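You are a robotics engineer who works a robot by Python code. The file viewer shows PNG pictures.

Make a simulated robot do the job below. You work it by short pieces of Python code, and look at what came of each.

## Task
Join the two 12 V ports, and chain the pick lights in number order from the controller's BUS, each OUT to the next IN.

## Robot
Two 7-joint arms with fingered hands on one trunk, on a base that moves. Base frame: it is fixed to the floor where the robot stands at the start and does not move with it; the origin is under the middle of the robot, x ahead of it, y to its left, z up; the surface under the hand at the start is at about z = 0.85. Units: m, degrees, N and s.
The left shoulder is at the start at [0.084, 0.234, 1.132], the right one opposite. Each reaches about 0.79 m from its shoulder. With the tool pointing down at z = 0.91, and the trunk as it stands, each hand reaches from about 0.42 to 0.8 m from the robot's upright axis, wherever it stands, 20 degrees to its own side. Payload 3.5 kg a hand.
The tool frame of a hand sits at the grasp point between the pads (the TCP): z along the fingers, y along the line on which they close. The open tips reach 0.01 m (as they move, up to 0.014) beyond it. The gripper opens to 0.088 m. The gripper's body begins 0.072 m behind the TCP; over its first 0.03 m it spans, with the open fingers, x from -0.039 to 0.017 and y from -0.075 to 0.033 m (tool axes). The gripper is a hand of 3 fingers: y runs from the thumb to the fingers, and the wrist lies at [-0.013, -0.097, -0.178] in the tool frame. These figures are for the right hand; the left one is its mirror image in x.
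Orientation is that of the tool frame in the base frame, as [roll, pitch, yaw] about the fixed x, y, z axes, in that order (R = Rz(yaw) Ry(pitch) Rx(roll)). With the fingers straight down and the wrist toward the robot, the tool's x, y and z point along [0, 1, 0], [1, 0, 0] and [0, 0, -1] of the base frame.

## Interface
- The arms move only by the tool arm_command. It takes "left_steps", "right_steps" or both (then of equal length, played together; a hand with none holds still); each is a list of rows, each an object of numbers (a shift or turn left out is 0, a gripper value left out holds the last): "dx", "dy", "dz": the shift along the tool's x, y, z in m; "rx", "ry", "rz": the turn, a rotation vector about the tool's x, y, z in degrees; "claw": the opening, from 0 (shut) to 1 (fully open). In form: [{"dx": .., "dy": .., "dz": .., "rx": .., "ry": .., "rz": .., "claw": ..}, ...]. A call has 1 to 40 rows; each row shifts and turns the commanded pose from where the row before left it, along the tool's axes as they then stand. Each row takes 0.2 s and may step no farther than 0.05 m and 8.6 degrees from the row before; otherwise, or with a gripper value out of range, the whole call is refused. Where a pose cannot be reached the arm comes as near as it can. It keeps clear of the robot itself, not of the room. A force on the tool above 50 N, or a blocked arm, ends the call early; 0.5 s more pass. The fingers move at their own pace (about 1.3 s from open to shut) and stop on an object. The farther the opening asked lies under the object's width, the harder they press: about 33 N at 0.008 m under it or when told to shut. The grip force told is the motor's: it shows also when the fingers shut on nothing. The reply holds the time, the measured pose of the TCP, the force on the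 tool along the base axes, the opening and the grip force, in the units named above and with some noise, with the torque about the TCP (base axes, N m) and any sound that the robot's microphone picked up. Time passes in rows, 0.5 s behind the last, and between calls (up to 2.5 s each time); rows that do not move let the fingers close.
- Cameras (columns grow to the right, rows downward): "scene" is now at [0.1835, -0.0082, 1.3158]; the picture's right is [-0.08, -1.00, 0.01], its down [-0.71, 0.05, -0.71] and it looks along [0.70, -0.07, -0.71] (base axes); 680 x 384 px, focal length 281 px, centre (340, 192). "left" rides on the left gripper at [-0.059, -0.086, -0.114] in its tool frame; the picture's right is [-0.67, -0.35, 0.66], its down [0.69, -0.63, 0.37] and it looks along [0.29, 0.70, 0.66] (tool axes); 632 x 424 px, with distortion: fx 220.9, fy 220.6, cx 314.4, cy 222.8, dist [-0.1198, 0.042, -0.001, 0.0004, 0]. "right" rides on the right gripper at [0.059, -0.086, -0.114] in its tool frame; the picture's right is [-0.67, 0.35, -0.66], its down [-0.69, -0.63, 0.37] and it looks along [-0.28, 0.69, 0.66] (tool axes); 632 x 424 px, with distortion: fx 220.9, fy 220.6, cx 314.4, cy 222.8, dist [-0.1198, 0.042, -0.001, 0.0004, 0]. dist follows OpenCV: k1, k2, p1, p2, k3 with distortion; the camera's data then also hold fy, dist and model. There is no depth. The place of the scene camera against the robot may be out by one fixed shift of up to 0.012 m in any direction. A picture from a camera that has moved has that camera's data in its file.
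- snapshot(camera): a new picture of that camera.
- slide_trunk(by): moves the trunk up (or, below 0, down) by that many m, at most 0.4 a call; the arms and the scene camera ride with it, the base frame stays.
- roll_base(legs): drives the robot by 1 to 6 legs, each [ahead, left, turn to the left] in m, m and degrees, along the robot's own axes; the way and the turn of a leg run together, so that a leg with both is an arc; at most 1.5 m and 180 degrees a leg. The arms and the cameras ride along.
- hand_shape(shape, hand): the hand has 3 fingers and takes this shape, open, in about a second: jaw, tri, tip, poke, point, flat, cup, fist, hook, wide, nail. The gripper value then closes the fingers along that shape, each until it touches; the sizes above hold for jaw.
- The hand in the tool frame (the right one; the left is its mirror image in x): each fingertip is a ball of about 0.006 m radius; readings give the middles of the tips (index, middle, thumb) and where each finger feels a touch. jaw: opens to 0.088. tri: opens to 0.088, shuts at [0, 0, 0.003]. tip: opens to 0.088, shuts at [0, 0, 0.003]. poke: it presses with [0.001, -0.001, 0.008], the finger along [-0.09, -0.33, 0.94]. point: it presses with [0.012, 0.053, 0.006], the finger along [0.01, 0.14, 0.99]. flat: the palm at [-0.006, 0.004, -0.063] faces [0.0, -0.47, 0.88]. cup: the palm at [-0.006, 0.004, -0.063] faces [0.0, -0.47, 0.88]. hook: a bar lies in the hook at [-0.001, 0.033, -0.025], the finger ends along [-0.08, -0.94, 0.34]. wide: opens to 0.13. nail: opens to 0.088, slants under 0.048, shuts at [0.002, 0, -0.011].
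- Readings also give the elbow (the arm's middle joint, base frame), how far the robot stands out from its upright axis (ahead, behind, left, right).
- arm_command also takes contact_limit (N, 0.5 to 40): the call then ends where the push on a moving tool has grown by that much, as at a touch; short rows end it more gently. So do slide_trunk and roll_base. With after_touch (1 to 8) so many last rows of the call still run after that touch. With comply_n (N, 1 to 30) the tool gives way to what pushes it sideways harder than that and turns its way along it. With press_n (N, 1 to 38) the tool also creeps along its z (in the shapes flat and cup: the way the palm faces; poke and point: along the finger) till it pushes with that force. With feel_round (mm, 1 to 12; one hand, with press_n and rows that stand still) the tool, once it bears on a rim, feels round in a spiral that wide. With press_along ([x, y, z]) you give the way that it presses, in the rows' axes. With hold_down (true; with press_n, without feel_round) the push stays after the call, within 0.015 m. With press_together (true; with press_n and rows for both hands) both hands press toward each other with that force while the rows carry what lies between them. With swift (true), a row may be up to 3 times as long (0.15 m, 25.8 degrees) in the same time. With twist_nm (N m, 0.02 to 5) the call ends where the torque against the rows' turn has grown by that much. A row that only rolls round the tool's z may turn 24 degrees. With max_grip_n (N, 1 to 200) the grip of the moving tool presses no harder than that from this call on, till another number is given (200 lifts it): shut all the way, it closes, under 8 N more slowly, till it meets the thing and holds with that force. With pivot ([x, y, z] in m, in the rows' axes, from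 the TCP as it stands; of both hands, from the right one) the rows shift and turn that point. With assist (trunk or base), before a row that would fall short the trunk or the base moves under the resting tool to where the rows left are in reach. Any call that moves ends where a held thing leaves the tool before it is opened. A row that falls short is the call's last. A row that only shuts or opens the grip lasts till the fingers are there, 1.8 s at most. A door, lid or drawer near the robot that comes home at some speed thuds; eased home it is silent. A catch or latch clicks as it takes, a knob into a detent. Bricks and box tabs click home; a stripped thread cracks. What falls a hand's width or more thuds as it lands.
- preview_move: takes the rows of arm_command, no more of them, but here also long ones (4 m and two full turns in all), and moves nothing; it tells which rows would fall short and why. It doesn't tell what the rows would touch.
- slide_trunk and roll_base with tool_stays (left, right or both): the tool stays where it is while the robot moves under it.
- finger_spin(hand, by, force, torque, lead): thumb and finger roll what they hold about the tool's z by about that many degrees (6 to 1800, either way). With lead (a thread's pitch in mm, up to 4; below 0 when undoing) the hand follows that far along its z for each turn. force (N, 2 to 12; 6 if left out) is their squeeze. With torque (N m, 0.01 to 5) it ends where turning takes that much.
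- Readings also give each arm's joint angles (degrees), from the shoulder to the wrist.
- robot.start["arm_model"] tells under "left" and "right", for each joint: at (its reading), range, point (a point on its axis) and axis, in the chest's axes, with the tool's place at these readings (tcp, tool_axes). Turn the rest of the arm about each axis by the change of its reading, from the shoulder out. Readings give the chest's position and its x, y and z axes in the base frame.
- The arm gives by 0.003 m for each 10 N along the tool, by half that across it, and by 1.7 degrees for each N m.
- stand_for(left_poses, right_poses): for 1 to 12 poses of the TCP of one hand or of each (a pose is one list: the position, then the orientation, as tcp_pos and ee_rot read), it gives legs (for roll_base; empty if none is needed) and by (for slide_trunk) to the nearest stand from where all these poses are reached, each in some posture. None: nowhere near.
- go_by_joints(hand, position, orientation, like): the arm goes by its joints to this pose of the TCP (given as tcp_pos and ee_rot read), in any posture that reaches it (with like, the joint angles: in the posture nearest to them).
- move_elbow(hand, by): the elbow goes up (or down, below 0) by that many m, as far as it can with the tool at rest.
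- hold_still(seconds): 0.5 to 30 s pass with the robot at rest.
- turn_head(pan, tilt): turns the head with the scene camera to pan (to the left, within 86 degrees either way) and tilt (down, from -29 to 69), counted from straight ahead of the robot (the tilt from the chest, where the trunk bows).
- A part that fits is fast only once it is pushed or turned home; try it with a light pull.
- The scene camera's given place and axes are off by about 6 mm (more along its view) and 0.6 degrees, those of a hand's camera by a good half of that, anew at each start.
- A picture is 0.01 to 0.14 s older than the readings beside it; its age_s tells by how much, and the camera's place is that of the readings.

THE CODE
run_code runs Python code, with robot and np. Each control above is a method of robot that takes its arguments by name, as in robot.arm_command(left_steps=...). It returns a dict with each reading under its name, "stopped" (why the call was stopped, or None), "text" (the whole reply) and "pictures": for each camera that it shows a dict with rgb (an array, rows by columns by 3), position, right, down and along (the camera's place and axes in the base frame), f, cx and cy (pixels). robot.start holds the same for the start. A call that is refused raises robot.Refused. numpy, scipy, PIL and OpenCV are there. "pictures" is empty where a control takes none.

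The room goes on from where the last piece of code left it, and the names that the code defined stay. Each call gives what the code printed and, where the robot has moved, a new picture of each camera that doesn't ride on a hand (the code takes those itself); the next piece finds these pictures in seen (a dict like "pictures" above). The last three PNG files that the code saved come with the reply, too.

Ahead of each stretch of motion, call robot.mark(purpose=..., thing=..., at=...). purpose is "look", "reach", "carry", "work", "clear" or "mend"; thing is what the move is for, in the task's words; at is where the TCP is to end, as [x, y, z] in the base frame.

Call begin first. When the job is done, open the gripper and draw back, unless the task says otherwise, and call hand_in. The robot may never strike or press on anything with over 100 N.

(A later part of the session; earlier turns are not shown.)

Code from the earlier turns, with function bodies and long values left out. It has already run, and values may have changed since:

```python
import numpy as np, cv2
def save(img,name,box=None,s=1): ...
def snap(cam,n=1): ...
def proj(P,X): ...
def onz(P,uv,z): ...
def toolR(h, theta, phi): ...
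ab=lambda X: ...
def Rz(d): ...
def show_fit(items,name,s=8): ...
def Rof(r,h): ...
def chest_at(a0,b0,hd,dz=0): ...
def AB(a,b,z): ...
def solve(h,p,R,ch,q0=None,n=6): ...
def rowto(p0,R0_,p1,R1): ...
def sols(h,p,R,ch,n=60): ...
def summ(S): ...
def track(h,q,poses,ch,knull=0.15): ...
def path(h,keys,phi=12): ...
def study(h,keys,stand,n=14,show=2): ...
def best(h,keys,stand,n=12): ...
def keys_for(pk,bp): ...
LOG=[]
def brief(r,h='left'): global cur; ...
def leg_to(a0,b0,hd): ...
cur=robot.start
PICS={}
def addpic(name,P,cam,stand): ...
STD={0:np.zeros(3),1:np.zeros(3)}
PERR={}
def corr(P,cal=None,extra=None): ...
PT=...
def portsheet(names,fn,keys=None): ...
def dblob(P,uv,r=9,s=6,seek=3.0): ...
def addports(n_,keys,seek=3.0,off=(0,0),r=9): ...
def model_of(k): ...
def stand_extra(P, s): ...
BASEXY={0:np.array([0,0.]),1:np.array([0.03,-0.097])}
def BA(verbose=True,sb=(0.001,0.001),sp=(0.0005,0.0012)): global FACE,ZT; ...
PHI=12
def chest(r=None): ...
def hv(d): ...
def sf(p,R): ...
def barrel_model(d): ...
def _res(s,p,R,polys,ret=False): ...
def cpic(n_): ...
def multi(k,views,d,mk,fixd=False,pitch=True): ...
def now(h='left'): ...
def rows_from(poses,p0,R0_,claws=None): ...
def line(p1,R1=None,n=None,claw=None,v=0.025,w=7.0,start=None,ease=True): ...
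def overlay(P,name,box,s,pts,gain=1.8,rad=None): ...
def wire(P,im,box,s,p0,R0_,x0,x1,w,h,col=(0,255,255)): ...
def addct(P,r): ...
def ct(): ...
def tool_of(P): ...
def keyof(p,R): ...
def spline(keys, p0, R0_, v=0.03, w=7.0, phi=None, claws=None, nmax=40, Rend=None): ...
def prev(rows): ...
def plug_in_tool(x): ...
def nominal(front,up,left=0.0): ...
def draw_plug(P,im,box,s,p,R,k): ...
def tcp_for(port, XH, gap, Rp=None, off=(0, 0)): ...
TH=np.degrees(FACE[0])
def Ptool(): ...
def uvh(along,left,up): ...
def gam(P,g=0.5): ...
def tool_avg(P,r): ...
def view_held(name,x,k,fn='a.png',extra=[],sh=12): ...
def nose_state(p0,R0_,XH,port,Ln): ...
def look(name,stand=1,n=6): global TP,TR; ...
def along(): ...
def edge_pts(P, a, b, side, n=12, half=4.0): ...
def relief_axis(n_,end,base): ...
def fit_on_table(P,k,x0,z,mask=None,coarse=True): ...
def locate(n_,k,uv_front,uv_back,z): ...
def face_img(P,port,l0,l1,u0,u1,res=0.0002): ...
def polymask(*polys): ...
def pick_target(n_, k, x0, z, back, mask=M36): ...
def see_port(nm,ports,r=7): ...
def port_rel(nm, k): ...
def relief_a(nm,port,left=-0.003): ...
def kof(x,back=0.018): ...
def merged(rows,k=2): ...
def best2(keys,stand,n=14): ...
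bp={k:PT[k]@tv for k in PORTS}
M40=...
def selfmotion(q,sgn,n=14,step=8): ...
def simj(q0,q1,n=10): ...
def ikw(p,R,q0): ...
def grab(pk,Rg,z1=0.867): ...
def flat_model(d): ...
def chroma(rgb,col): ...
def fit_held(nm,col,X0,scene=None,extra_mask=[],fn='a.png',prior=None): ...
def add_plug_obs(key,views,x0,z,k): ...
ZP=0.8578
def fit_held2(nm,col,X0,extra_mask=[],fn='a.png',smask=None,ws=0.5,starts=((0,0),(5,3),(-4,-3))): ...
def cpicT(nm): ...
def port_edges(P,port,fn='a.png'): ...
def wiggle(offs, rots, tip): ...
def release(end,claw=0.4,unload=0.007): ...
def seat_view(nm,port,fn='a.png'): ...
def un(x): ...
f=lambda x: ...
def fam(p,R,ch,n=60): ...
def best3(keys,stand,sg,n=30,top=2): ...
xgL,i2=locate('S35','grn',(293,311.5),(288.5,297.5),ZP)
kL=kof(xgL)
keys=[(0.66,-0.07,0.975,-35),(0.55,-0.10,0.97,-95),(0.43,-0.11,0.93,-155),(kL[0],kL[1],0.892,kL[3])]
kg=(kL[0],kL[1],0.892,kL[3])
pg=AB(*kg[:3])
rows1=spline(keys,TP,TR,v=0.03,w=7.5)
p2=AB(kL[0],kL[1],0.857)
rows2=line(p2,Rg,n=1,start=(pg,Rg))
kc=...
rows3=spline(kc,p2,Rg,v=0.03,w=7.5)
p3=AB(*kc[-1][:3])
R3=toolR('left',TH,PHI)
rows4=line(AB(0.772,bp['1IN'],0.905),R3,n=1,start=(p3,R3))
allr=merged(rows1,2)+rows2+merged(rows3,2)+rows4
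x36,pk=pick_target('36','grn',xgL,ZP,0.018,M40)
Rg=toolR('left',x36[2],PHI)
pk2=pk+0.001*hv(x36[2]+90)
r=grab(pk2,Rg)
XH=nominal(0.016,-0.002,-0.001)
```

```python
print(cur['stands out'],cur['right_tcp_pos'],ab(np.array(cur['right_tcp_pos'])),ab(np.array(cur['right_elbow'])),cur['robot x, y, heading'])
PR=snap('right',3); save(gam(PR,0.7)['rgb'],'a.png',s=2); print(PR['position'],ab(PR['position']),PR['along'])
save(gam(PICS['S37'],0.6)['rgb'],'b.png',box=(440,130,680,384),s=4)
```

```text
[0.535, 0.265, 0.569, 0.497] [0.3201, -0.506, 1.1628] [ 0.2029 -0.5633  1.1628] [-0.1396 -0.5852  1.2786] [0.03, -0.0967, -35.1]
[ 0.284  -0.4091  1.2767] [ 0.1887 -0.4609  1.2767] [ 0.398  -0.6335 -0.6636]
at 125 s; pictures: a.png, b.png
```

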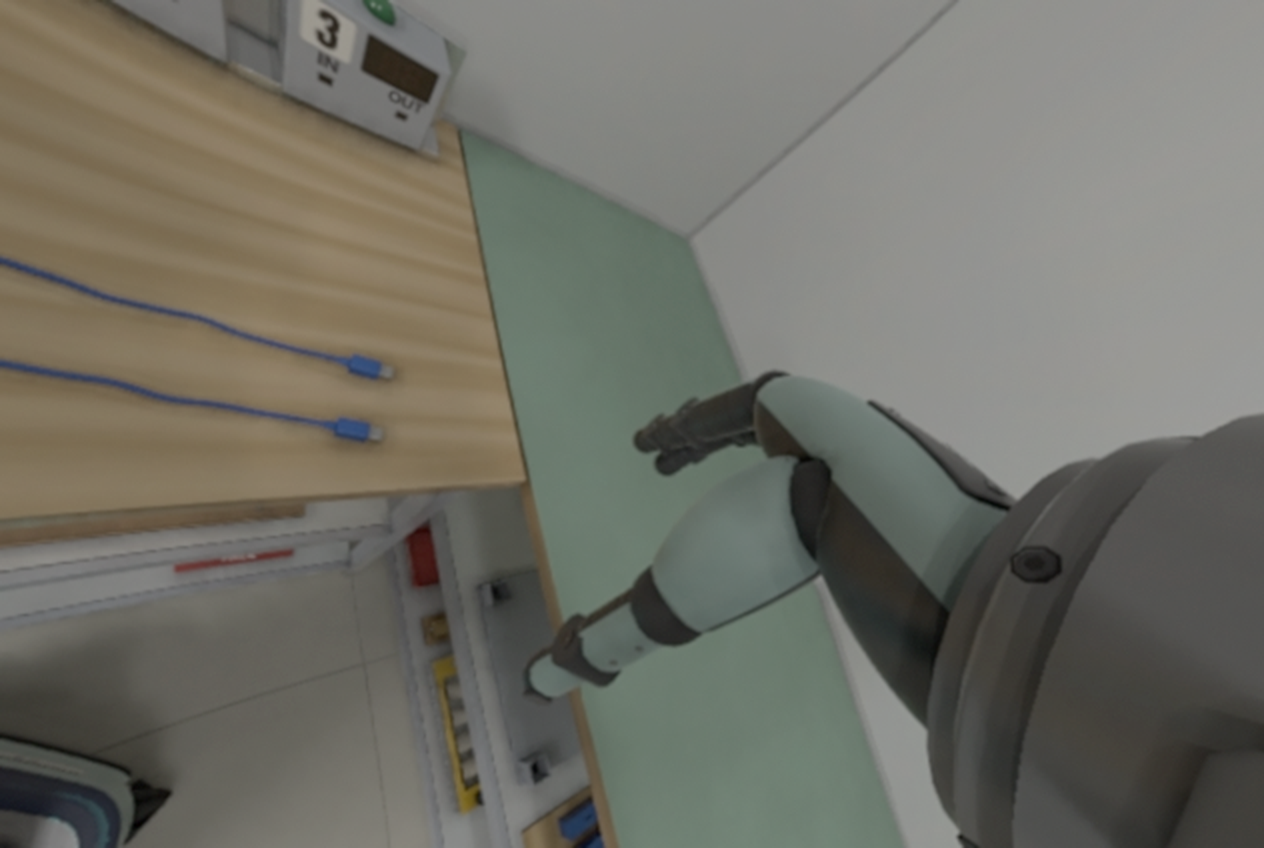

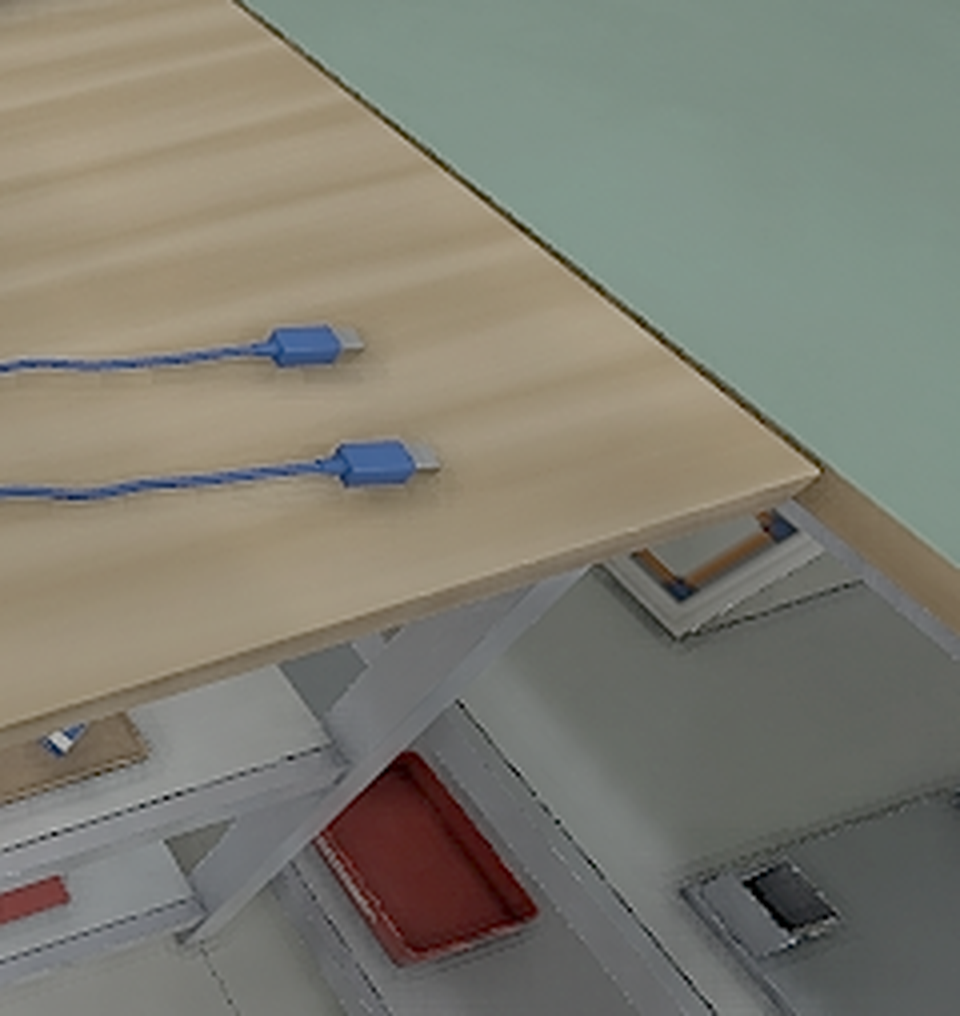

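```python
Q=dict(PR); Q['cam']='R'; Q=corr(Q)
for uv,z in (((84,397),0.04),((66,392),0.15),((60,400),0.25),((262,241),0.852),((305,423),0.852)):
    print(uv,z,ab(onz(Q,uv,z)))
for b0 in (-0.30,-0.33,-0.36):
  for hd in (-48,):
    st=(0.01,b0,hd); print(st)
    kA=[(0.567,0.141,0.861,132),(0.535,0.125,0.89,128),(0.53,0.07,0.96,110),(0.59,-0.08,1.0,75),(0.65,-0.28,0.98,35),(0.70,-0.42,0.92,5),(0.77,bp['1OUT'],0.905,0)]
    print(' A',best3(kA,st,-1,n=20))
    kG=[(0.52,-0.15+(b0+0.1),0.93,-100),(0.62,-0.36,0.925,-45),(0.72,bp['1IN'],0.905,0),(0.77,bp['1IN'],0.905,0)]
    print(' G',best3(kG,st,1,n=20))
```

```text
(84, 397) 0.04 [ 0.0158 -0.3882  0.04  ]
(66, 392) 0.15 [ 0.0668 -0.3604  0.15  ]
(60, 400) 0.25 [ 0.0648 -0.362   0.25  ]
(262, 241) 0.852 [ 0.3101 -0.7297  0.852 ]
(305, 423) 0.852 [-0.0735 -0.728   0.852 ]
(0.01, -0.3, -48)
 A [(10, [77.0, 53.0, 128.0, 108.0, -31.0, -66.0, -55.0], [96.0, 21.0, 113.0, 65.0, -18.0, -105.0, -83.0], np.float64(1.08)), (4, [-57.0, 49.0, 53.0, 109.0, 67.0, -92.0, 91.0], [49.0, 66.0, -19.0, 64.0, 108.0, -77.0, -29.0], np.float64(1.05))]
 G [(42, [38.0, 85.0, -26.0, 102.0, -96.0, 120.0, 22.0], [35.0, 75.0, -12.0, 69.0, -106.0, 76.0, 102.0], np.float64(1.06)), (41, [45.0, 90.0, -38.0, 103.0, -88.0, 113.0, 22.0], [43.0, 84.0, -35.0, 70.0, -85.0, 63.0, 104.0], np.float64(1.1))]
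(0.01, -0.33, -48)
 A [(3, [160.0, 92.0, 104.0, 100.0, -7.0, -17.0, -160.0], [111.0, 37.0, 144.0, 67.0, -59.0, -81.0, -105.0], np.float64(1.2)), (3, [132.0, 87.0, 120.0, 100.0, -32.0, -23.0, -123.0], [111.0, 37.0, 144.0, 67.0, -59.0, -81.0, -105.0], np.float64(1.2))]
 G [(40, [69.0, 95.0, -69.0, 104.0, -77.0, 103.0, 21.0], [63.0, 95.0, -72.0, 71.0, -56.0, 51.0, 94.0], np.float64(1.16)), (40, [97.0, 96.0, -102.0, 104.0, -69.0, 96.0, 18.0], [87.0, 95.0, -105.0, 71.0, -40.0, 46.0, 87.0], np.float64(1.19))]
(0.01, -0.36, -48)
 A [(17, [49.0, 48.0, 125.0, 98.0, -15.0, -86.0, -29.0], [80.0, 22.0, 91.0, 70.0, 19.0, -129.0, -63.0], np.float64(0.98)), (16, [62.0, 57.0, 131.0, 98.0, -27.0, -73.0, -46.0], [91.0, 24.0, 108.0, 70.0, -7.0, -117.0, -81.0], np.float64(1.04))]
 G [(42, [39.0, 86.0, -28.0, 102.0, -94.0, 119.0, 22.0], [24.0, 83.0, -11.0, 70.0, -91.0, 71.0, 97.0], np.float64(1.08)), (38, [65.0, 95.0, -64.0, 104.0, -78.0, 104.0, 21.0], [57.0, 98.0, -69.0, 72.0, -52.0, 52.0, 89.0], np.float64(1.16))]
at 125 s; pictures: none, as the robot has not moved
```

```python
import time; t0=time.time()
kB=[(0.52,-0.03,0.861,140),(0.53,-0.04,0.90,132),(0.58,-0.09,0.94,90),(0.66,-0.15,0.93,30),(0.72,bp['2IN'],0.905,0),(0.77,bp['2IN'],0.905,0)]
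kF=[(0.441,-0.568,0.861,-104.6),(0.46,-0.56,0.92,-95),(0.56,-0.42,0.95,-45),(0.68,-0.27,0.92,-5),(0.77,bp['2OUT'],0.905,0)]
kN=[(0.373,-0.5,0.861,-104),(0.40,-0.52,0.92,-95),(0.56,-0.56,0.95,-45),(0.68,-0.55,0.92,-5),(0.77,bp['3IN'],0.905,0)]
for st in ((0.01,-0.32,-48),(0.01,-0.35,-48),(0.01,-0.33,-40)):
    print(st)
    print(' A',best3(kA,st,-1,n=40,top=3))
    print(' B',best3(kB,st,-1,n=15,top=2))
    print(' N-',best3(kN,st,-1,n=15,top=1))
    print(' N+',best3(kN,st,1,n=15,top=1)); print(time.time()-t0)
```

```text
(0.01, -0.32, -48)
 A [(13, [-39.0, 38.0, 63.0, 106.0, 62.0, -104.0, 76.0], [43.0, 59.0, -1.0, 65.0, 100.0, -89.0, -27.0], np.float64(0.98)), (13, [83.0, 62.0, 131.0, 105.0, -36.0, -57.0, -66.0], [101.0, 25.0, 122.0, 66.0, -29.0, -100.0, -91.0], np.float64(1.12)), (13, [68.0, 52.0, 128.0, 105.0, -27.0, -72.0, -48.0], [92.0, 21.0, 108.0, 67.0, -9.0, -111.0, -79.0], np.float64(1.05))]
 B [(6, [109.0, 40.0, 135.0, 134.0, -24.0, -37.0, -79.0], [101.0, 63.0, 138.0, 61.0, -53.0, -106.0, -112.0], np.float64(1.18)), (5, [71.0, 12.0, 114.0, 135.0, -27.0, -81.0, -17.0], [75.0, 49.0, 108.0, 62.0, 18.0, -146.0, -75.0], np.float64(0.98))]
 N- [(19, [45.0, 50.0, -32.0, 112.0, 140.0, -117.0, -51.0], [63.0, 52.0, -20.0, 49.0, 96.0, -79.0, -29.0], np.float64(0.97))]
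 N+ [(30, [86.0, 69.0, -90.0, 113.0, -71.0, 70.0, 55.0], [86.0, 66.0, -88.0, 50.0, -64.0, 50.0, 110.0], np.float64(1.14))]
3.0905838012695312
(0.01, -0.35, -48)
 A [(16, [64.0, 56.0, 130.0, 100.0, -27.0, -73.0, -47.0], [92.0, 23.0, 108.0, 69.0, -8.0, -116.0, -81.0], np.float64(1.04)), (16, [56.0, 51.0, 127.0, 100.0, -21.0, -80.0, -38.0], [86.0, 22.0, 100.0, 69.0, 4.0, -122.0, -73.0], np.float64(1.01)), (15, [70.0, 61.0, 132.0, 99.0, -32.0, -66.0, -55.0], [95.0, 24.0, 114.0, 69.0, -15.0, -111.0, -86.0], np.float64(1.08))]
 B [(9, [-46.0, 47.0, 47.0, 131.0, 82.0, -134.0, 133.0], [8.0, 69.0, 37.0, 56.0, 123.0, -109.0, -49.0], np.float64(1.0)), (8, [95.0, 36.0, 130.0, 132.0, -30.0, -52.0, -58.0], [88.0, 61.0, 128.0, 57.0, -29.0, -122.0, -101.0], np.float64(1.13))]
 N- [(18, [42.0, 56.0, -32.0, 117.0, 140.0, -112.0, -54.0], [58.0, 58.0, -22.0, 55.0, 102.0, -78.0, -28.0], np.float64(0.98))]
 N+ [(27, [52.0, 66.0, -48.0, 117.0, -98.0, 95.0, 57.0], [61.0, 62.0, -34.0, 55.0, -111.0, 72.0, 111.0], np.float64(1.04))]
6.072258472442627
(0.01, -0.33, -40)
 A [(15, [-39.0, 51.0, 52.0, 105.0, 65.0, -101.0, 84.0], [58.0, 56.0, -20.0, 57.0, 104.0, -82.0, -32.0], np.float64(1.02)), (13, [77.0, 43.0, 123.0, 106.0, -31.0, -68.0, -48.0], [95.0, 16.0, 110.0, 58.0, -16.0, -104.0, -80.0], np.float64(1.06)), (13, [74.0, 41.0, 121.0, 106.0, -28.0, -71.0, -44.0], [94.0, 16.0, 106.0, 58.0, -12.0, -106.0, -77.0], np.float64(1.04))]
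 B [(7, [102.0, 18.0, 130.0, 133.0, -37.0, -45.0, -50.0], [93.0, 47.0, 124.0, 57.0, -26.0, -120.0, -98.0], np.float64(1.13)), (7, [117.0, 35.0, 140.0, 132.0, -18.0, -27.0, -92.0], [102.0, 55.0, 140.0, 57.0, -55.0, -103.0, -109.0], np.float64(1.18))]
 N- [(13, [65.0, 53.0, -58.0, 106.0, 141.0, -98.0, -67.0], [81.0, 47.0, -56.0, 33.0, 120.0, -67.0, -41.0], np.float64(1.04))]
 N+ [(13, [105.0, 56.0, -112.0, 106.0, -52.0, 62.0, 43.0], [98.0, 47.0, -121.0, 33.0, -27.0, 52.0, 92.0], np.float64(1.15))]
9.295678853988647
at 125 s; pictures: none, as the robot has not moved
```

```python
robot.mark(purpose='carry',thing='green cable plug to IN of pick light 1',at=[float(v) for v in AB(0.769,bp['1IN'],0.905)])
kc=[(0.398,-0.108,0.885,-168),(0.44,-0.112,0.92,-145),(0.525,-0.105,0.935,-100)]
rows=spline(kc,TP,TR,v=0.025,w=7.0); 
if prev(rows):
    r=robot.arm_command(left_steps=rows,max_grip_n=33); brief(r)
    if not r['stopped'] and r['left_opening']>0.012:
        leg=leg_to(0.01,-0.35,-48.3); print(leg)
        r=robot.roll_base(legs=[leg]); brief(r); print(r['robot x, y, heading'])
        r=robot.turn_head(pan=56,tilt=36); brief(r)
        BASEXY[2]=np.array(cur['robot x, y, heading'][:2]); STD[2]=np.zeros(3)
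        look('38',stand=2); save(gam(PICS['S38'],0.7)['rgb'],'b.png',s=2); view_held('38',XH,'flat',sh=20)
```

```text
14 rows: every row is in reach
{'stopped': None, 'time_s': 128.5, 'left_tcp_pos': [0.5373, 0.0134, 0.9345], 'left_ee_rot': [179.9, -12.0, -87.7], 'left_wrist_force': [-0.5, 1.1, -0.6], 'left_ft_torque': [-0.02, -0.01, 0.02], 'left_opening': 0.0119, 'left_finger_force': 32.9, 'left_joint angles': [40.1, 102.6, -39.4, 106.6, -78.8, 109.0, 13.7], 'left_elbow': [0.4461, 0.2571, 1.1741]}
   left_touch : [[-0.0051, 0.0094, 0.0039], [0.0086, 0.0094, 0.0035], [-0.0009, -0.0058, 0.0004]]
   left joints allow a turn about the tool's z of : [130.0, -140.0]
at 128 s; pictures: scene
```

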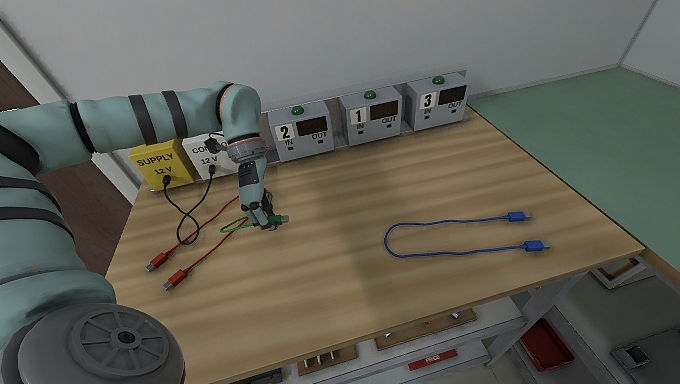

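```python
print([(l['time_s'],l['left_opening'],l['left_finger_force']) for l in LOG[-16:]])
look('38'); view_held('38',XH,'flat',sh=20); save(gam(PICS['L38'],0.7)['rgb'],'b.png',s=2)
```

```text
[(74.4, 0.0351, 0.0), (79.5, 0.0351, 0.1), (83.8, 0.0351, 0.1), (88.0, 0.0151, 25.4), (91.2, 0.0117, 32.7), (95.3, 0.0119, 32.9), (97.0, 0.0119, 33.2), (99.2, 0.0117, 32.5), (101.1, 0.0117, 32.5), (105.1, 0.0116, 33.1), (107.9, 0.0116, 32.4), (110.3, 0.0118, 32.9), (114.6, 0.036, 0.1), (120.7, 0.036, 0.0), (124.9, 0.0162, 24.9), (128.5, 0.0119, 32.9)]
tool [0.5367 0.0129 0.9347] [179.94 -12.03 -87.69] panel [   0.5267   -0.1037    0.9347 -100.1949]
at 128 s; pictures: a.png, b.png
```

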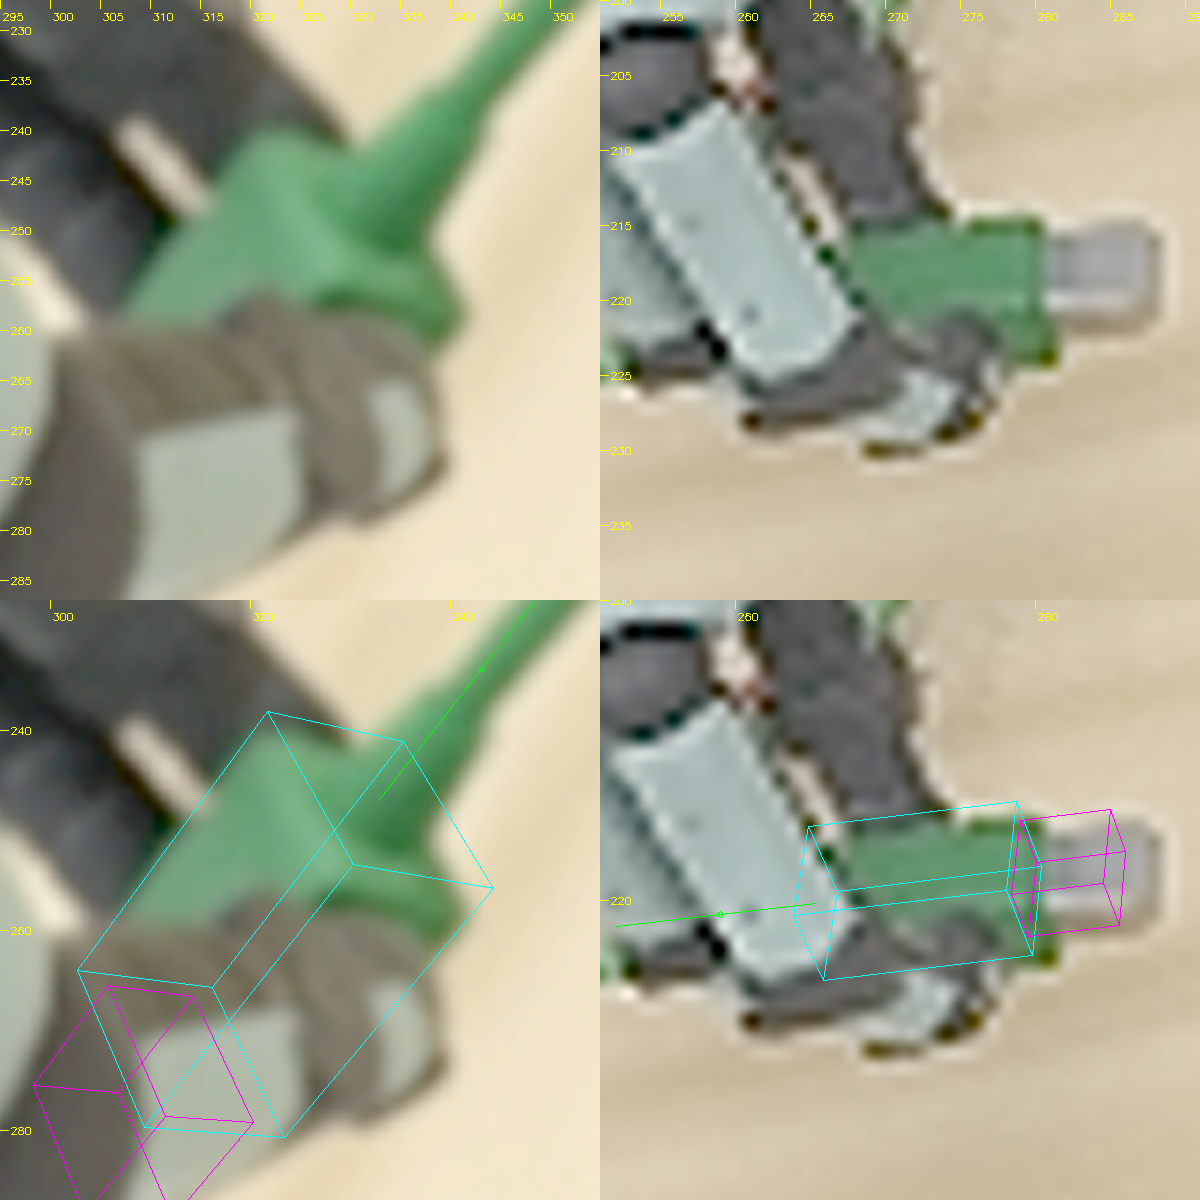

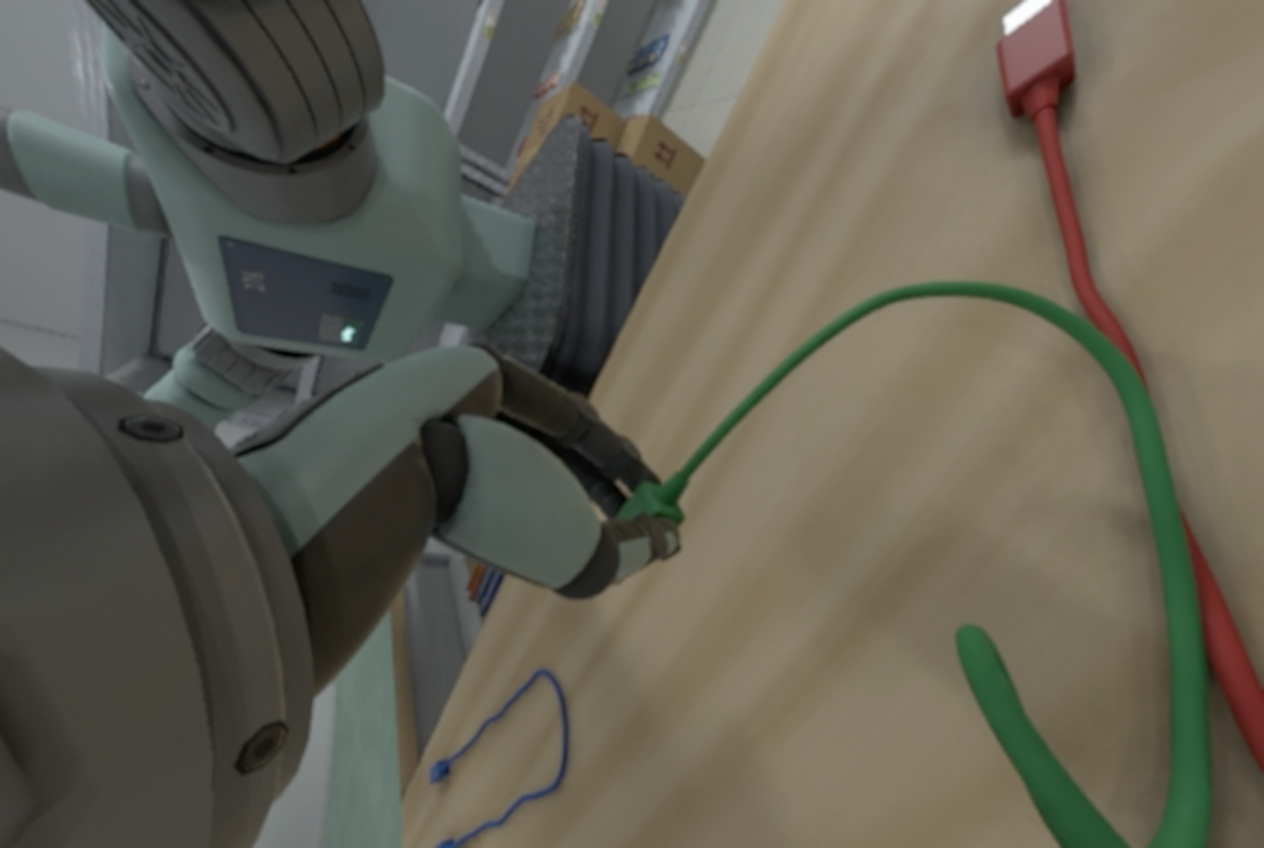

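```python
X38=fit_held2('38','grn',nominal(0.018,-0.002,-0.001))
leg=leg_to(0.01,-0.35,-48.3); print(leg)
r=robot.roll_base(legs=[leg]); brief(r); print(r['robot x, y, heading'])
r=robot.turn_head(pan=56,tilt=36); brief(r)
BASEXY[2]=np.array(cur['robot x, y, heading'][:2]); STD[2]=np.zeros(3)
look('39',stand=2); save(gam(PICS['S39'],0.7)['rgb'],'b.png',s=2)
```

```text
front [18.6 -2.5 -1.5] tip [29.8 -2.8 -0.9] ypr [-1.5  2.9  3.4] scene off [-0.6  1.1 -0. ] 1.635
  front [18.5 -2.4 -1.5] tip [29.8 -2.8 -1. ] ypr [-1.7  2.4  4.4] scene off [-0.5  1.  -0.2] 1.633
  front [18.7 -2.8 -1.9] tip [30.  -3.2 -1.4] ypr [-2.   2.2  3.2] scene off [-0.3  0.7 -0.1] 1.641
[0.18508099572150616, -0.16672608009858902, 7.105427357601002e-15]
{'stopped': None, 'time_s': 130.9, 'left_tcp_pos': [0.591, -0.2255, 0.9346], 'left_ee_rot': [180.0, -12.0, -87.2], 'left_wrist_force': [-0.4, -0.1, 1.0], 'left_ft_torque': [-0.02, 0.0, -0.01], 'left_opening': 0.0119, 'left_finger_force': 32.9, 'left_joint angles': [40.2, 102.6, -39.3, 106.7, -78.8, 109.0, 13.8], 'left_elbow': [0.4976, 0.0201, 1.1771]}
   left_touch : [[-0.0043, 0.0103, 0.003], [0.0085, 0.009, 0.0025], [-0.001, -0.0072, 0.0007]]
[0.0868, -0.3392, -35.1]
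{'stopped': None, 'time_s': 132.2, 'left_tcp_pos': [0.5912, -0.2253, 0.9344], 'left_ee_rot': [179.9, -12.0, -87.2], 'left_wrist_force': [-0.2, 0.5, -1.1], 'left_ft_torque': [-0.05, 0.02, 0.02], 'left_opening': 0.0119, 'left_finger_force': 33.1, 'left_joint angles': [40.2, 102.4, -39.4, 106.6, -78.9, 109.1, 13.8], 'left_elbow': [0.5002, 0.0172, 1.1749]}
   left_touch : [[-0.0042, 0.0098, 0.0026], [0.0092, 0.0089, 0.0034], [-0.0001, -0.0059, 0.0013]]
tool [ 0.5905 -0.2251  0.9343] [179.93 -12.02 -87.25] panel [  0.5277  -0.3476   0.9343 -99.759 ]
at 132 s; pictures: scene, a.png, b.png
```

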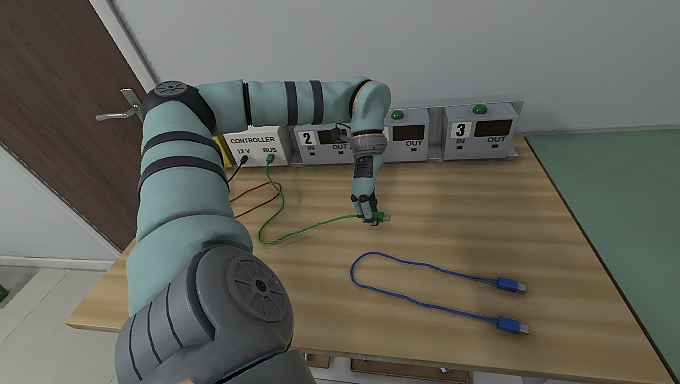

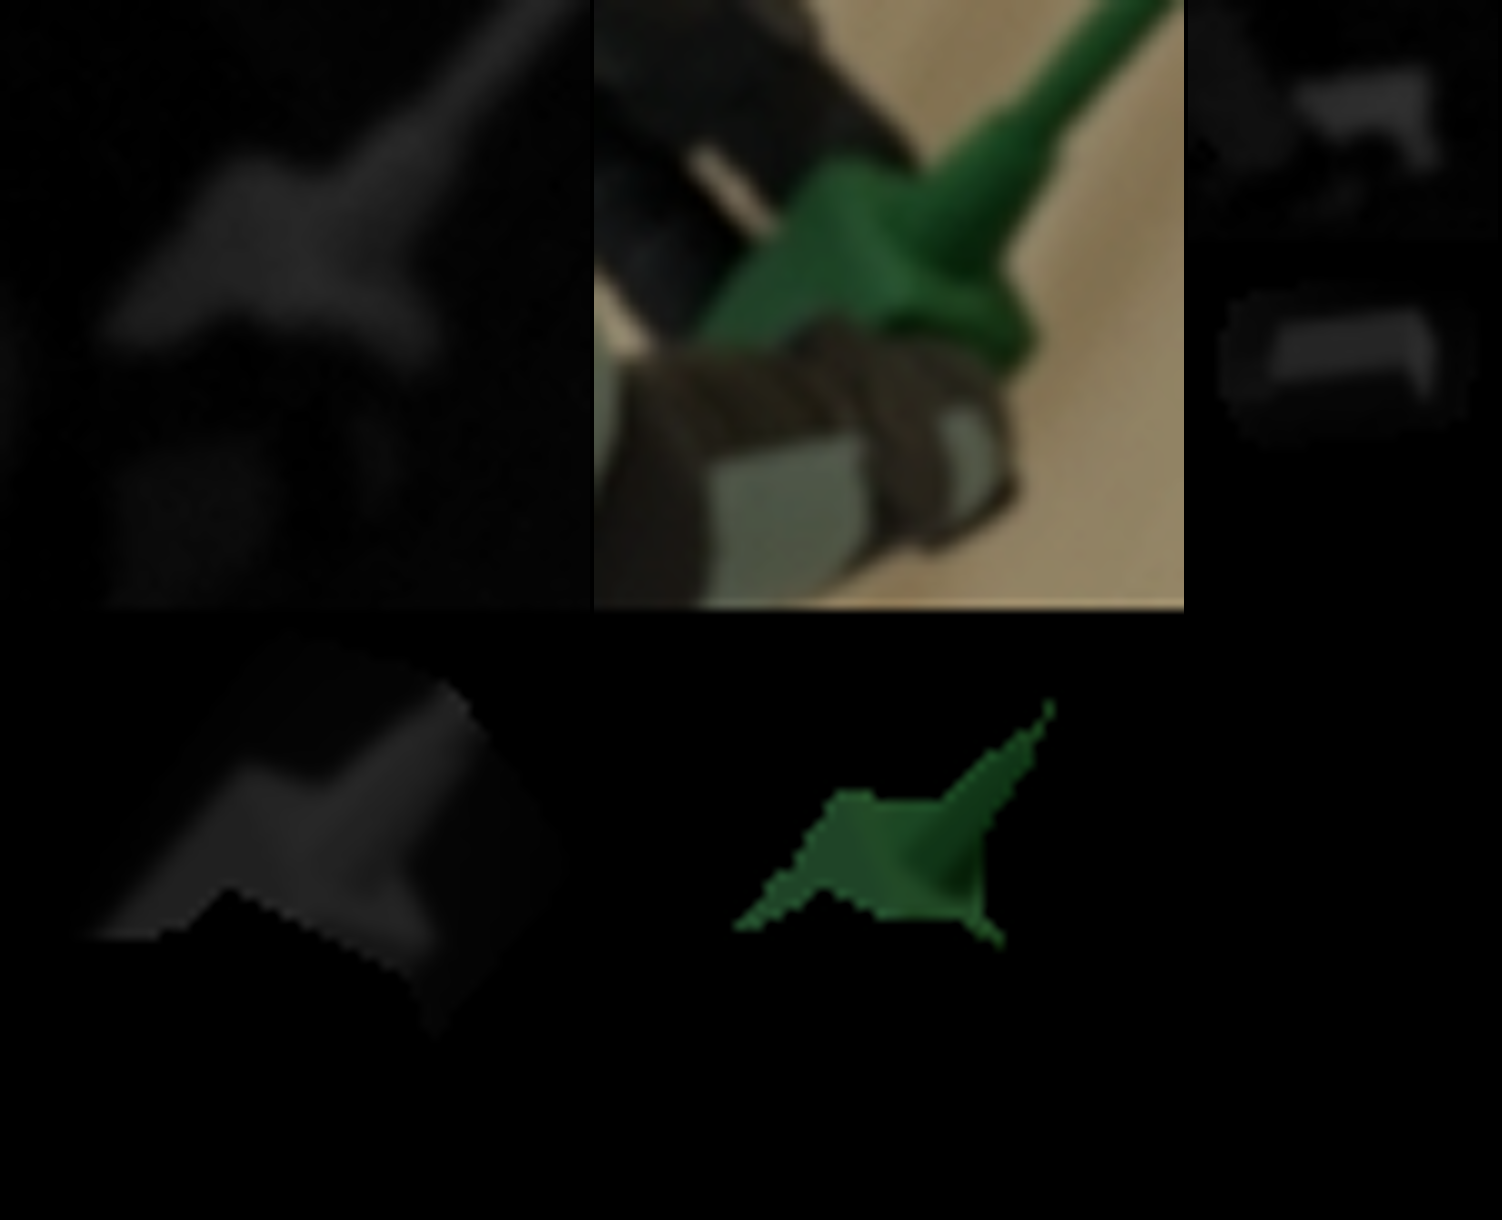

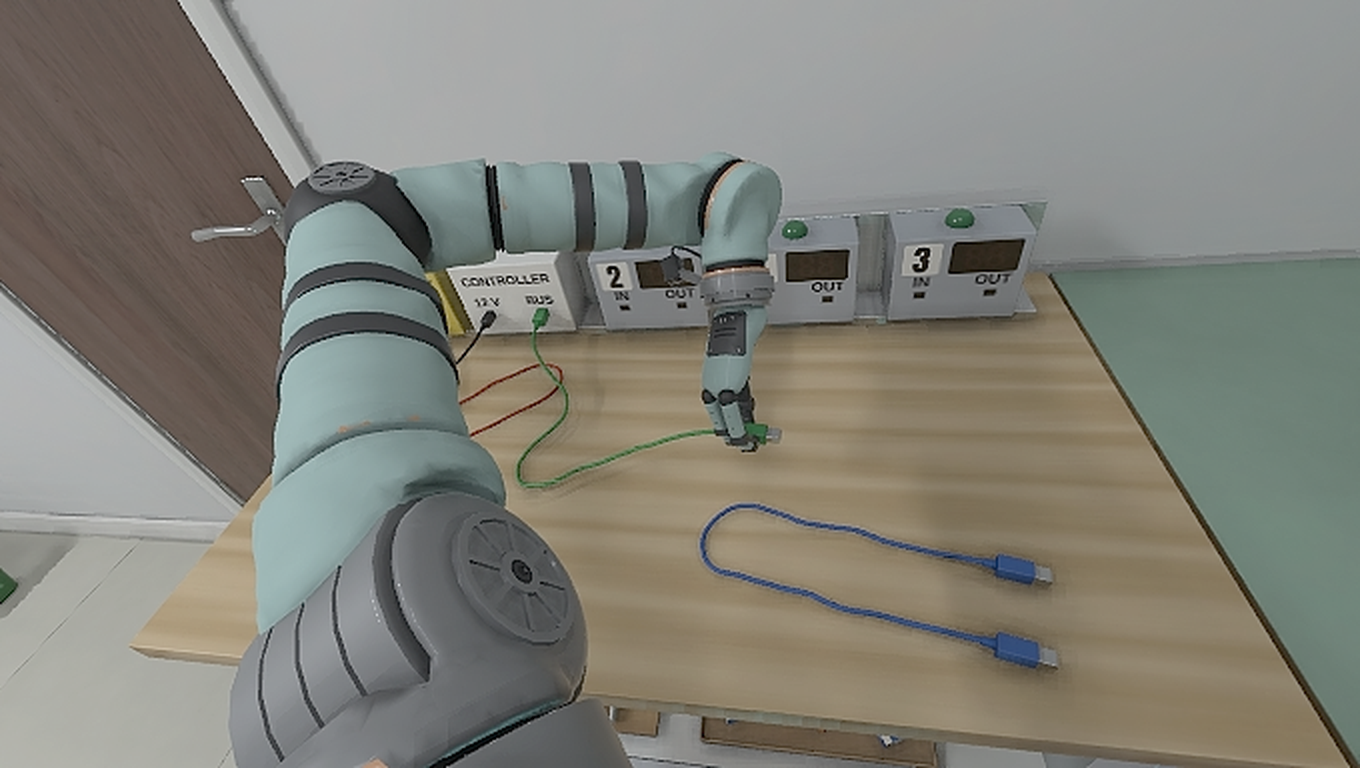

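```python
P=corr(PICS['S39']); ks=['2IN','2OUT','1OUT','3IN','3OUT']
for k in ks: 
    u0=proj(P,PT[k]); uv=dblob(P,u0,r=9,seek=3.0); print(k,u0.round(2),(uv-u0).round(2))
addports('S39',['2IN','1OUT','3IN','3OUT']); D=BA(1,sb=(0.002,0.005),sp=(0.0006,0.0012))
portsheet(['S39'],'a.png')
```

```text
2IN [312.54 153.09] [-0.58  0.37]
2OUT [341.02 151.82] [-0.49  0.4 ]
1OUT [413.62 148.66] [-0.34  0.44]
3IN [459.39 146.63] [-0.2   0.48]
3OUT [494.52 145.09] [-0.17  0.66]
S [ -5.1  -2.3 -10.4] [-0.18 -0.06 -0.1 ] +- [1.1 1.5 1.1] [0.12 0.11 0.09]
L [-0.9  4.4  1.8] [0.15 0.15 0.38] +- [0.5 0.5 0.7] [0.09 0.1  0.09]
R [-0.3 -1.5 -1. ] [0.15 0.19 0.23] +- [1.4 1.3 1. ] [0.14 0.14 0.11]
stands {0: [-0.9, 0.1, -1.1], 1: [-0.3, 0.3, -0.6], 2: [1.2, -0.4, -0.5]}
face 12.49 [0.7826 0.9037] table 0.8517 +- [3.7 1.5 0.9] 0.8
{'L0': np.float64(0.14), 'L1': np.float64(0.07), 'L16': np.float64(0.1), 'L19': np.float64(0.11), 'L2': np.float64(0.09), 'L24': np.float64(0.06), 'L25': np.float64(0.1), 'L7': np.float64(0.06), 'R0': np.float64(0.1), 'R1': np.float64(0.06), 'S0': np.float64(0.14), 'S1': np.float64(0.15), 'S14': np.float64(0.06), 'S19': np.float64(0.04), 'S23': np.float64(0.08), 'S27': np.float64(0.06), 'S28': np.float64(0.02), 'S29': np.float64(0.02), 'S30': np.float64(0.03), 'S31': np.float64(0.04), 'S32': np.float64(0.03), 'S33': np.float64(0.03), 'S34': np.float64(0.05), 'S35': np.float64(0.03), 'S39': np.float64(0.06), 'S7': np.float64(0.05), 'tips': np.float64(0.15)}
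1IN [ 0.8408 -0.1769  0.9037] [ 0.7825 -0.3548  0.9037] [1.6 2.7 0.9]
1OUT [ 0.8579 -0.2547  0.9037] [ 0.7824 -0.4345  0.9037] [1.7 2.8 0.9]
2IN [0.7996 0.0085 0.9038] [ 0.7825 -0.1648  0.9038] [1.5 2.5 0.9]
2OUT [ 0.817  -0.0696  0.9037] [ 0.7826 -0.2448  0.9037] [1.5 2.6 0.9]
3IN [ 0.8818 -0.3621  0.9037] [ 0.7825 -0.5445  0.9037] [1.9 2.9 0.9]
3OUT [ 0.899  -0.4401  0.9037] [ 0.7824 -0.6243  0.9037] [2.1 2.9 0.9]
BUS [0.7736 0.1258 0.9037] [ 0.7825 -0.0448  0.9037] [1.6 2.5 0.9]
C12 [0.7565 0.2039 0.9037] [0.7827 0.0353 0.9037] [1.7 2.4 0.9]
S12 [0.7325 0.3113 0.9037] [0.7826 0.1453 0.9037] [2.  2.4 0.9]
at 132 s; pictures: a.png
```

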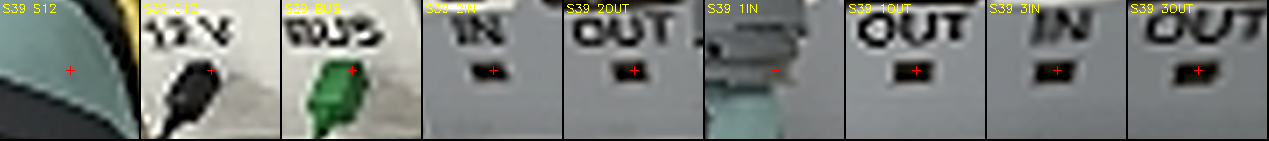

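```python
def port_here(k,st=2):
    s=STD[st]; o=np.r_[BASEXY[st],0]; X=PT[k]-np.r_[s[:2],0]
    return o+Rz(-np.degrees(s[2]))@(X-o)
XH=np.r_[X38[:3],-1,1.5,1.5]
port=port_here('1IN'); p1,R1=tcp_for(port,XH,0.045); k1=keyof(p1,R1); print(k1)
rows=spline([(0.59,-0.365,0.932,-58),(0.67,-0.358,0.915,-15),tuple(k1)],TP,TR,v=0.025,w=7.0,Rend=R1)
if prev(rows):
    r=robot.arm_command(left_steps=rows); brief(r)
    look('40',stand=2); print(nose_state(TP,TR,XH,port,0.0122)); port_edges(cpicT('40'),port,'b.png'); view_held('40',XH,'flat',sh=16,extra=[port])
```

```text
[ 0.71791567 -0.35167933  0.9056137   1.27238064]
18 rows: every row is in reach
{'stopped': None, 'time_s': 137.0, 'left_tcp_pos': [0.7762, -0.1885, 0.9067], 'left_ee_rot': [178.5, -10.4, 13.7], 'left_wrist_force': [0.6, -0.1, -1.0], 'left_ft_torque': [0.03, -0.04, 0.01], 'left_opening': 0.0116, 'left_finger_force': 32.5, 'left_joint angles': [30.3, 105.2, -41.7, 89.4, -52.5, 44.2, 100.2], 'left_elbow': [0.4853, 0.0258, 1.1806]}
   left_touch : [[-0.0036, 0.0096, 0.0026], [0.0097, 0.0105, 0.0025], [-0.0001, -0.0069, 0.0018]]
   left joints allow a turn about the tool's z of : [310.0, -20.0]
tool [ 0.7766 -0.1885  0.9065] [178.51 -10.4   13.71] panel [ 0.7174 -0.3522  0.9065  1.2075]
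tip: depth -33.4 left -0.6 up 0.8 mm; yaw -0.1 pitch -0.1
left edge 6.8 right edge -5.9 top 6.0 bottom -2.5
at 137 s; pictures: scene, b.png, a.png
```

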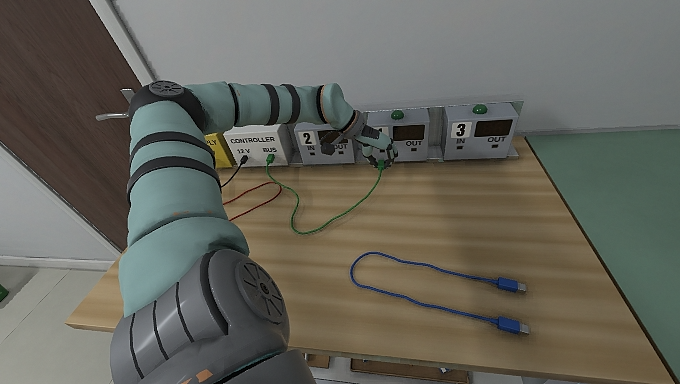

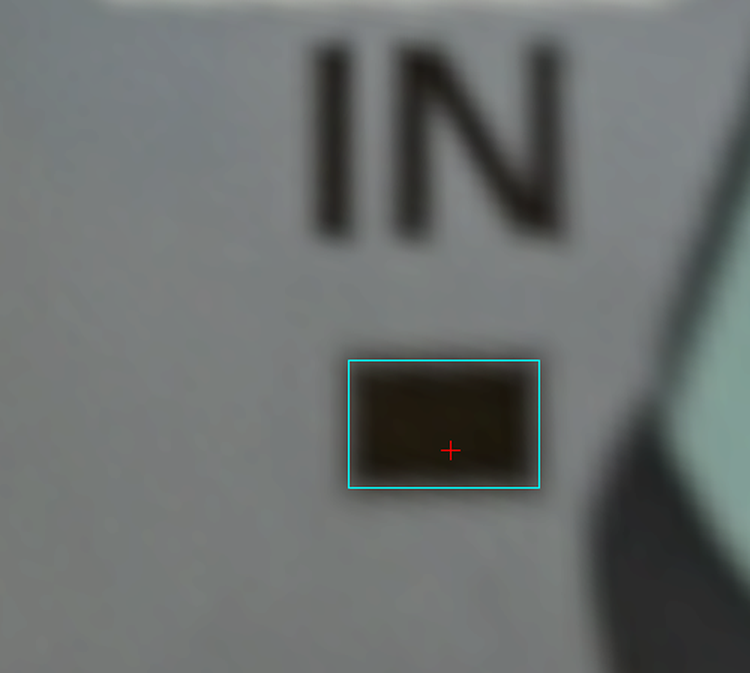

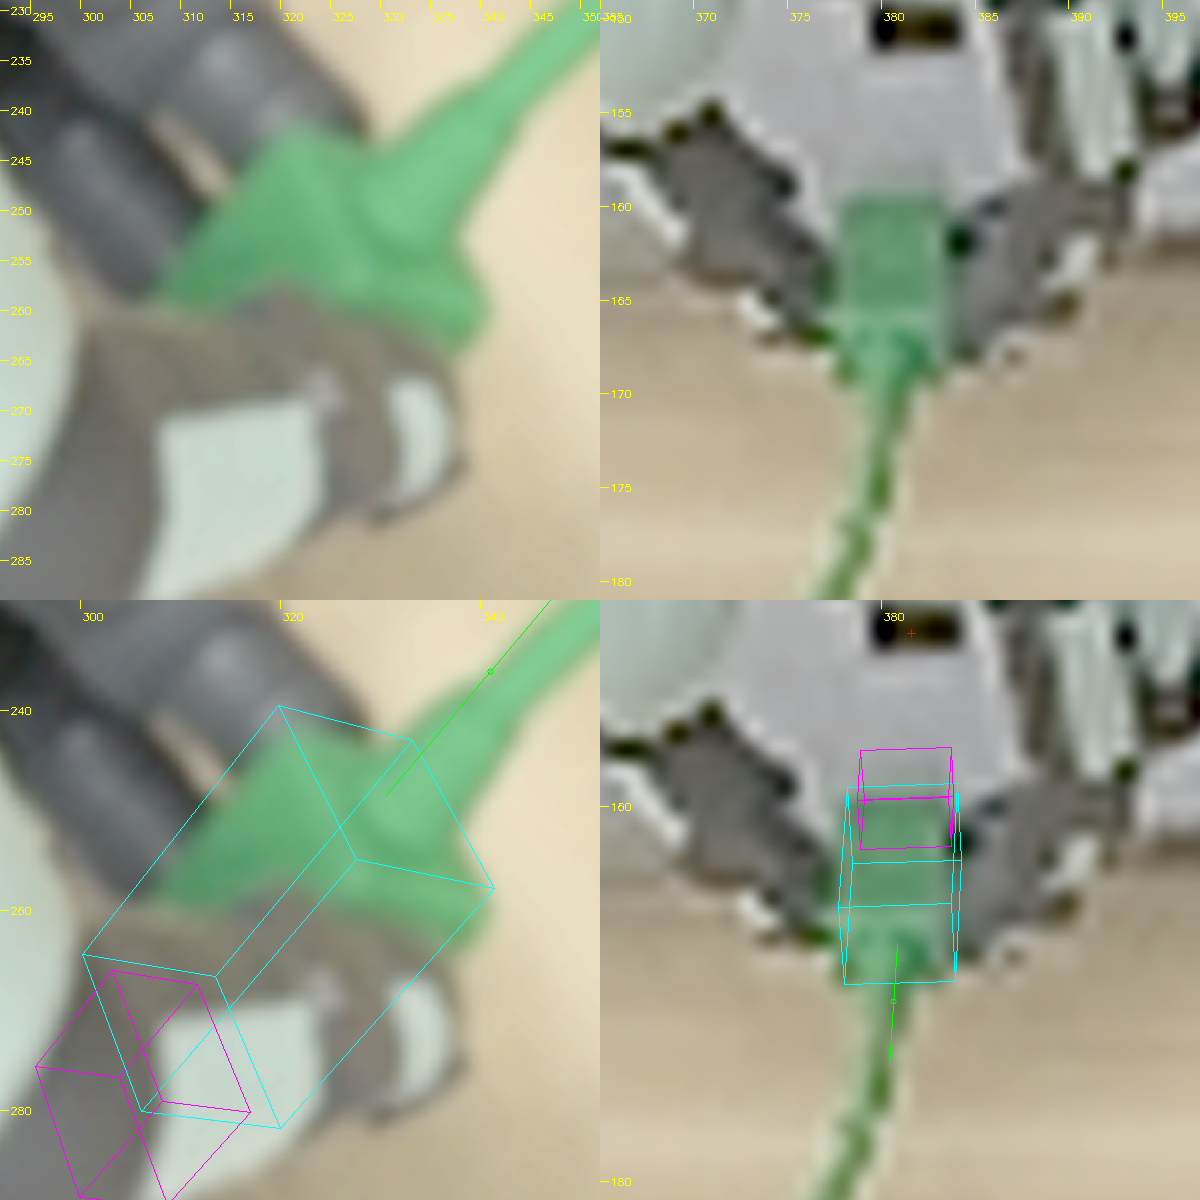

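```python
addports('S40',['2IN','2OUT','1OUT','3IN','3OUT']); D=BA(0,sb=(0.002,0.005),sp=(0.0006,0.0012)); print(STD,PERR['S40']*1000)
X40=fit_held2('40','grn',XH)
X39=fit_held2('39','grn',XH,fn='b.png')
```

```text
{0: array([-0.00099367,  0.00016941, -0.0011907 ]), 1: array([-0.00032483,  0.0003408 , -0.00067348]), 2: array([ 0.0013606 , -0.00051299, -0.00040698])} [ 0.05366716 -0.03359035 -0.06371907 -0.2789414   0.0218829  -0.03392141]
  front [19.3 -1.9 -1.2] tip [30.5 -2.3 -0.6] ypr [-1.9  3.5 -0.8] scene off [-0.4  0.2 -0.5] 1.287
  front [19.1 -1.4 -0.8] tip [30.4 -1.6  0. ] ypr [-1.   4.4 -1.7] scene off [-0.5  0.2 -0.5] 1.288
  front [19.5 -2.5 -2. ] tip [30.7 -3.3 -1.7] ypr [-3.6  1.5 -1.7] scene off [-0.3  0.1 -0.4] 1.291
  front [18.9 -2.5 -2.1] tip [30.2 -2.7 -1.9] ypr [-1.1  1.1  4.6] scene off [0.4 1.  0.1] 1.804
  front [19.  -1.9 -1.9] tip [30.2 -1.9 -1.6] ypr [-0.   1.5  5.4] scene off [ 0.2  0.1 -0.2] 1.814
  front [18.5 -2.  -1.7] tip [29.8 -2.2 -1.5] ypr [-1.1  1.   5.8] scene off [-0.1  0.8 -0. ] 1.805
at 137 s; pictures: a.png, b.png
```

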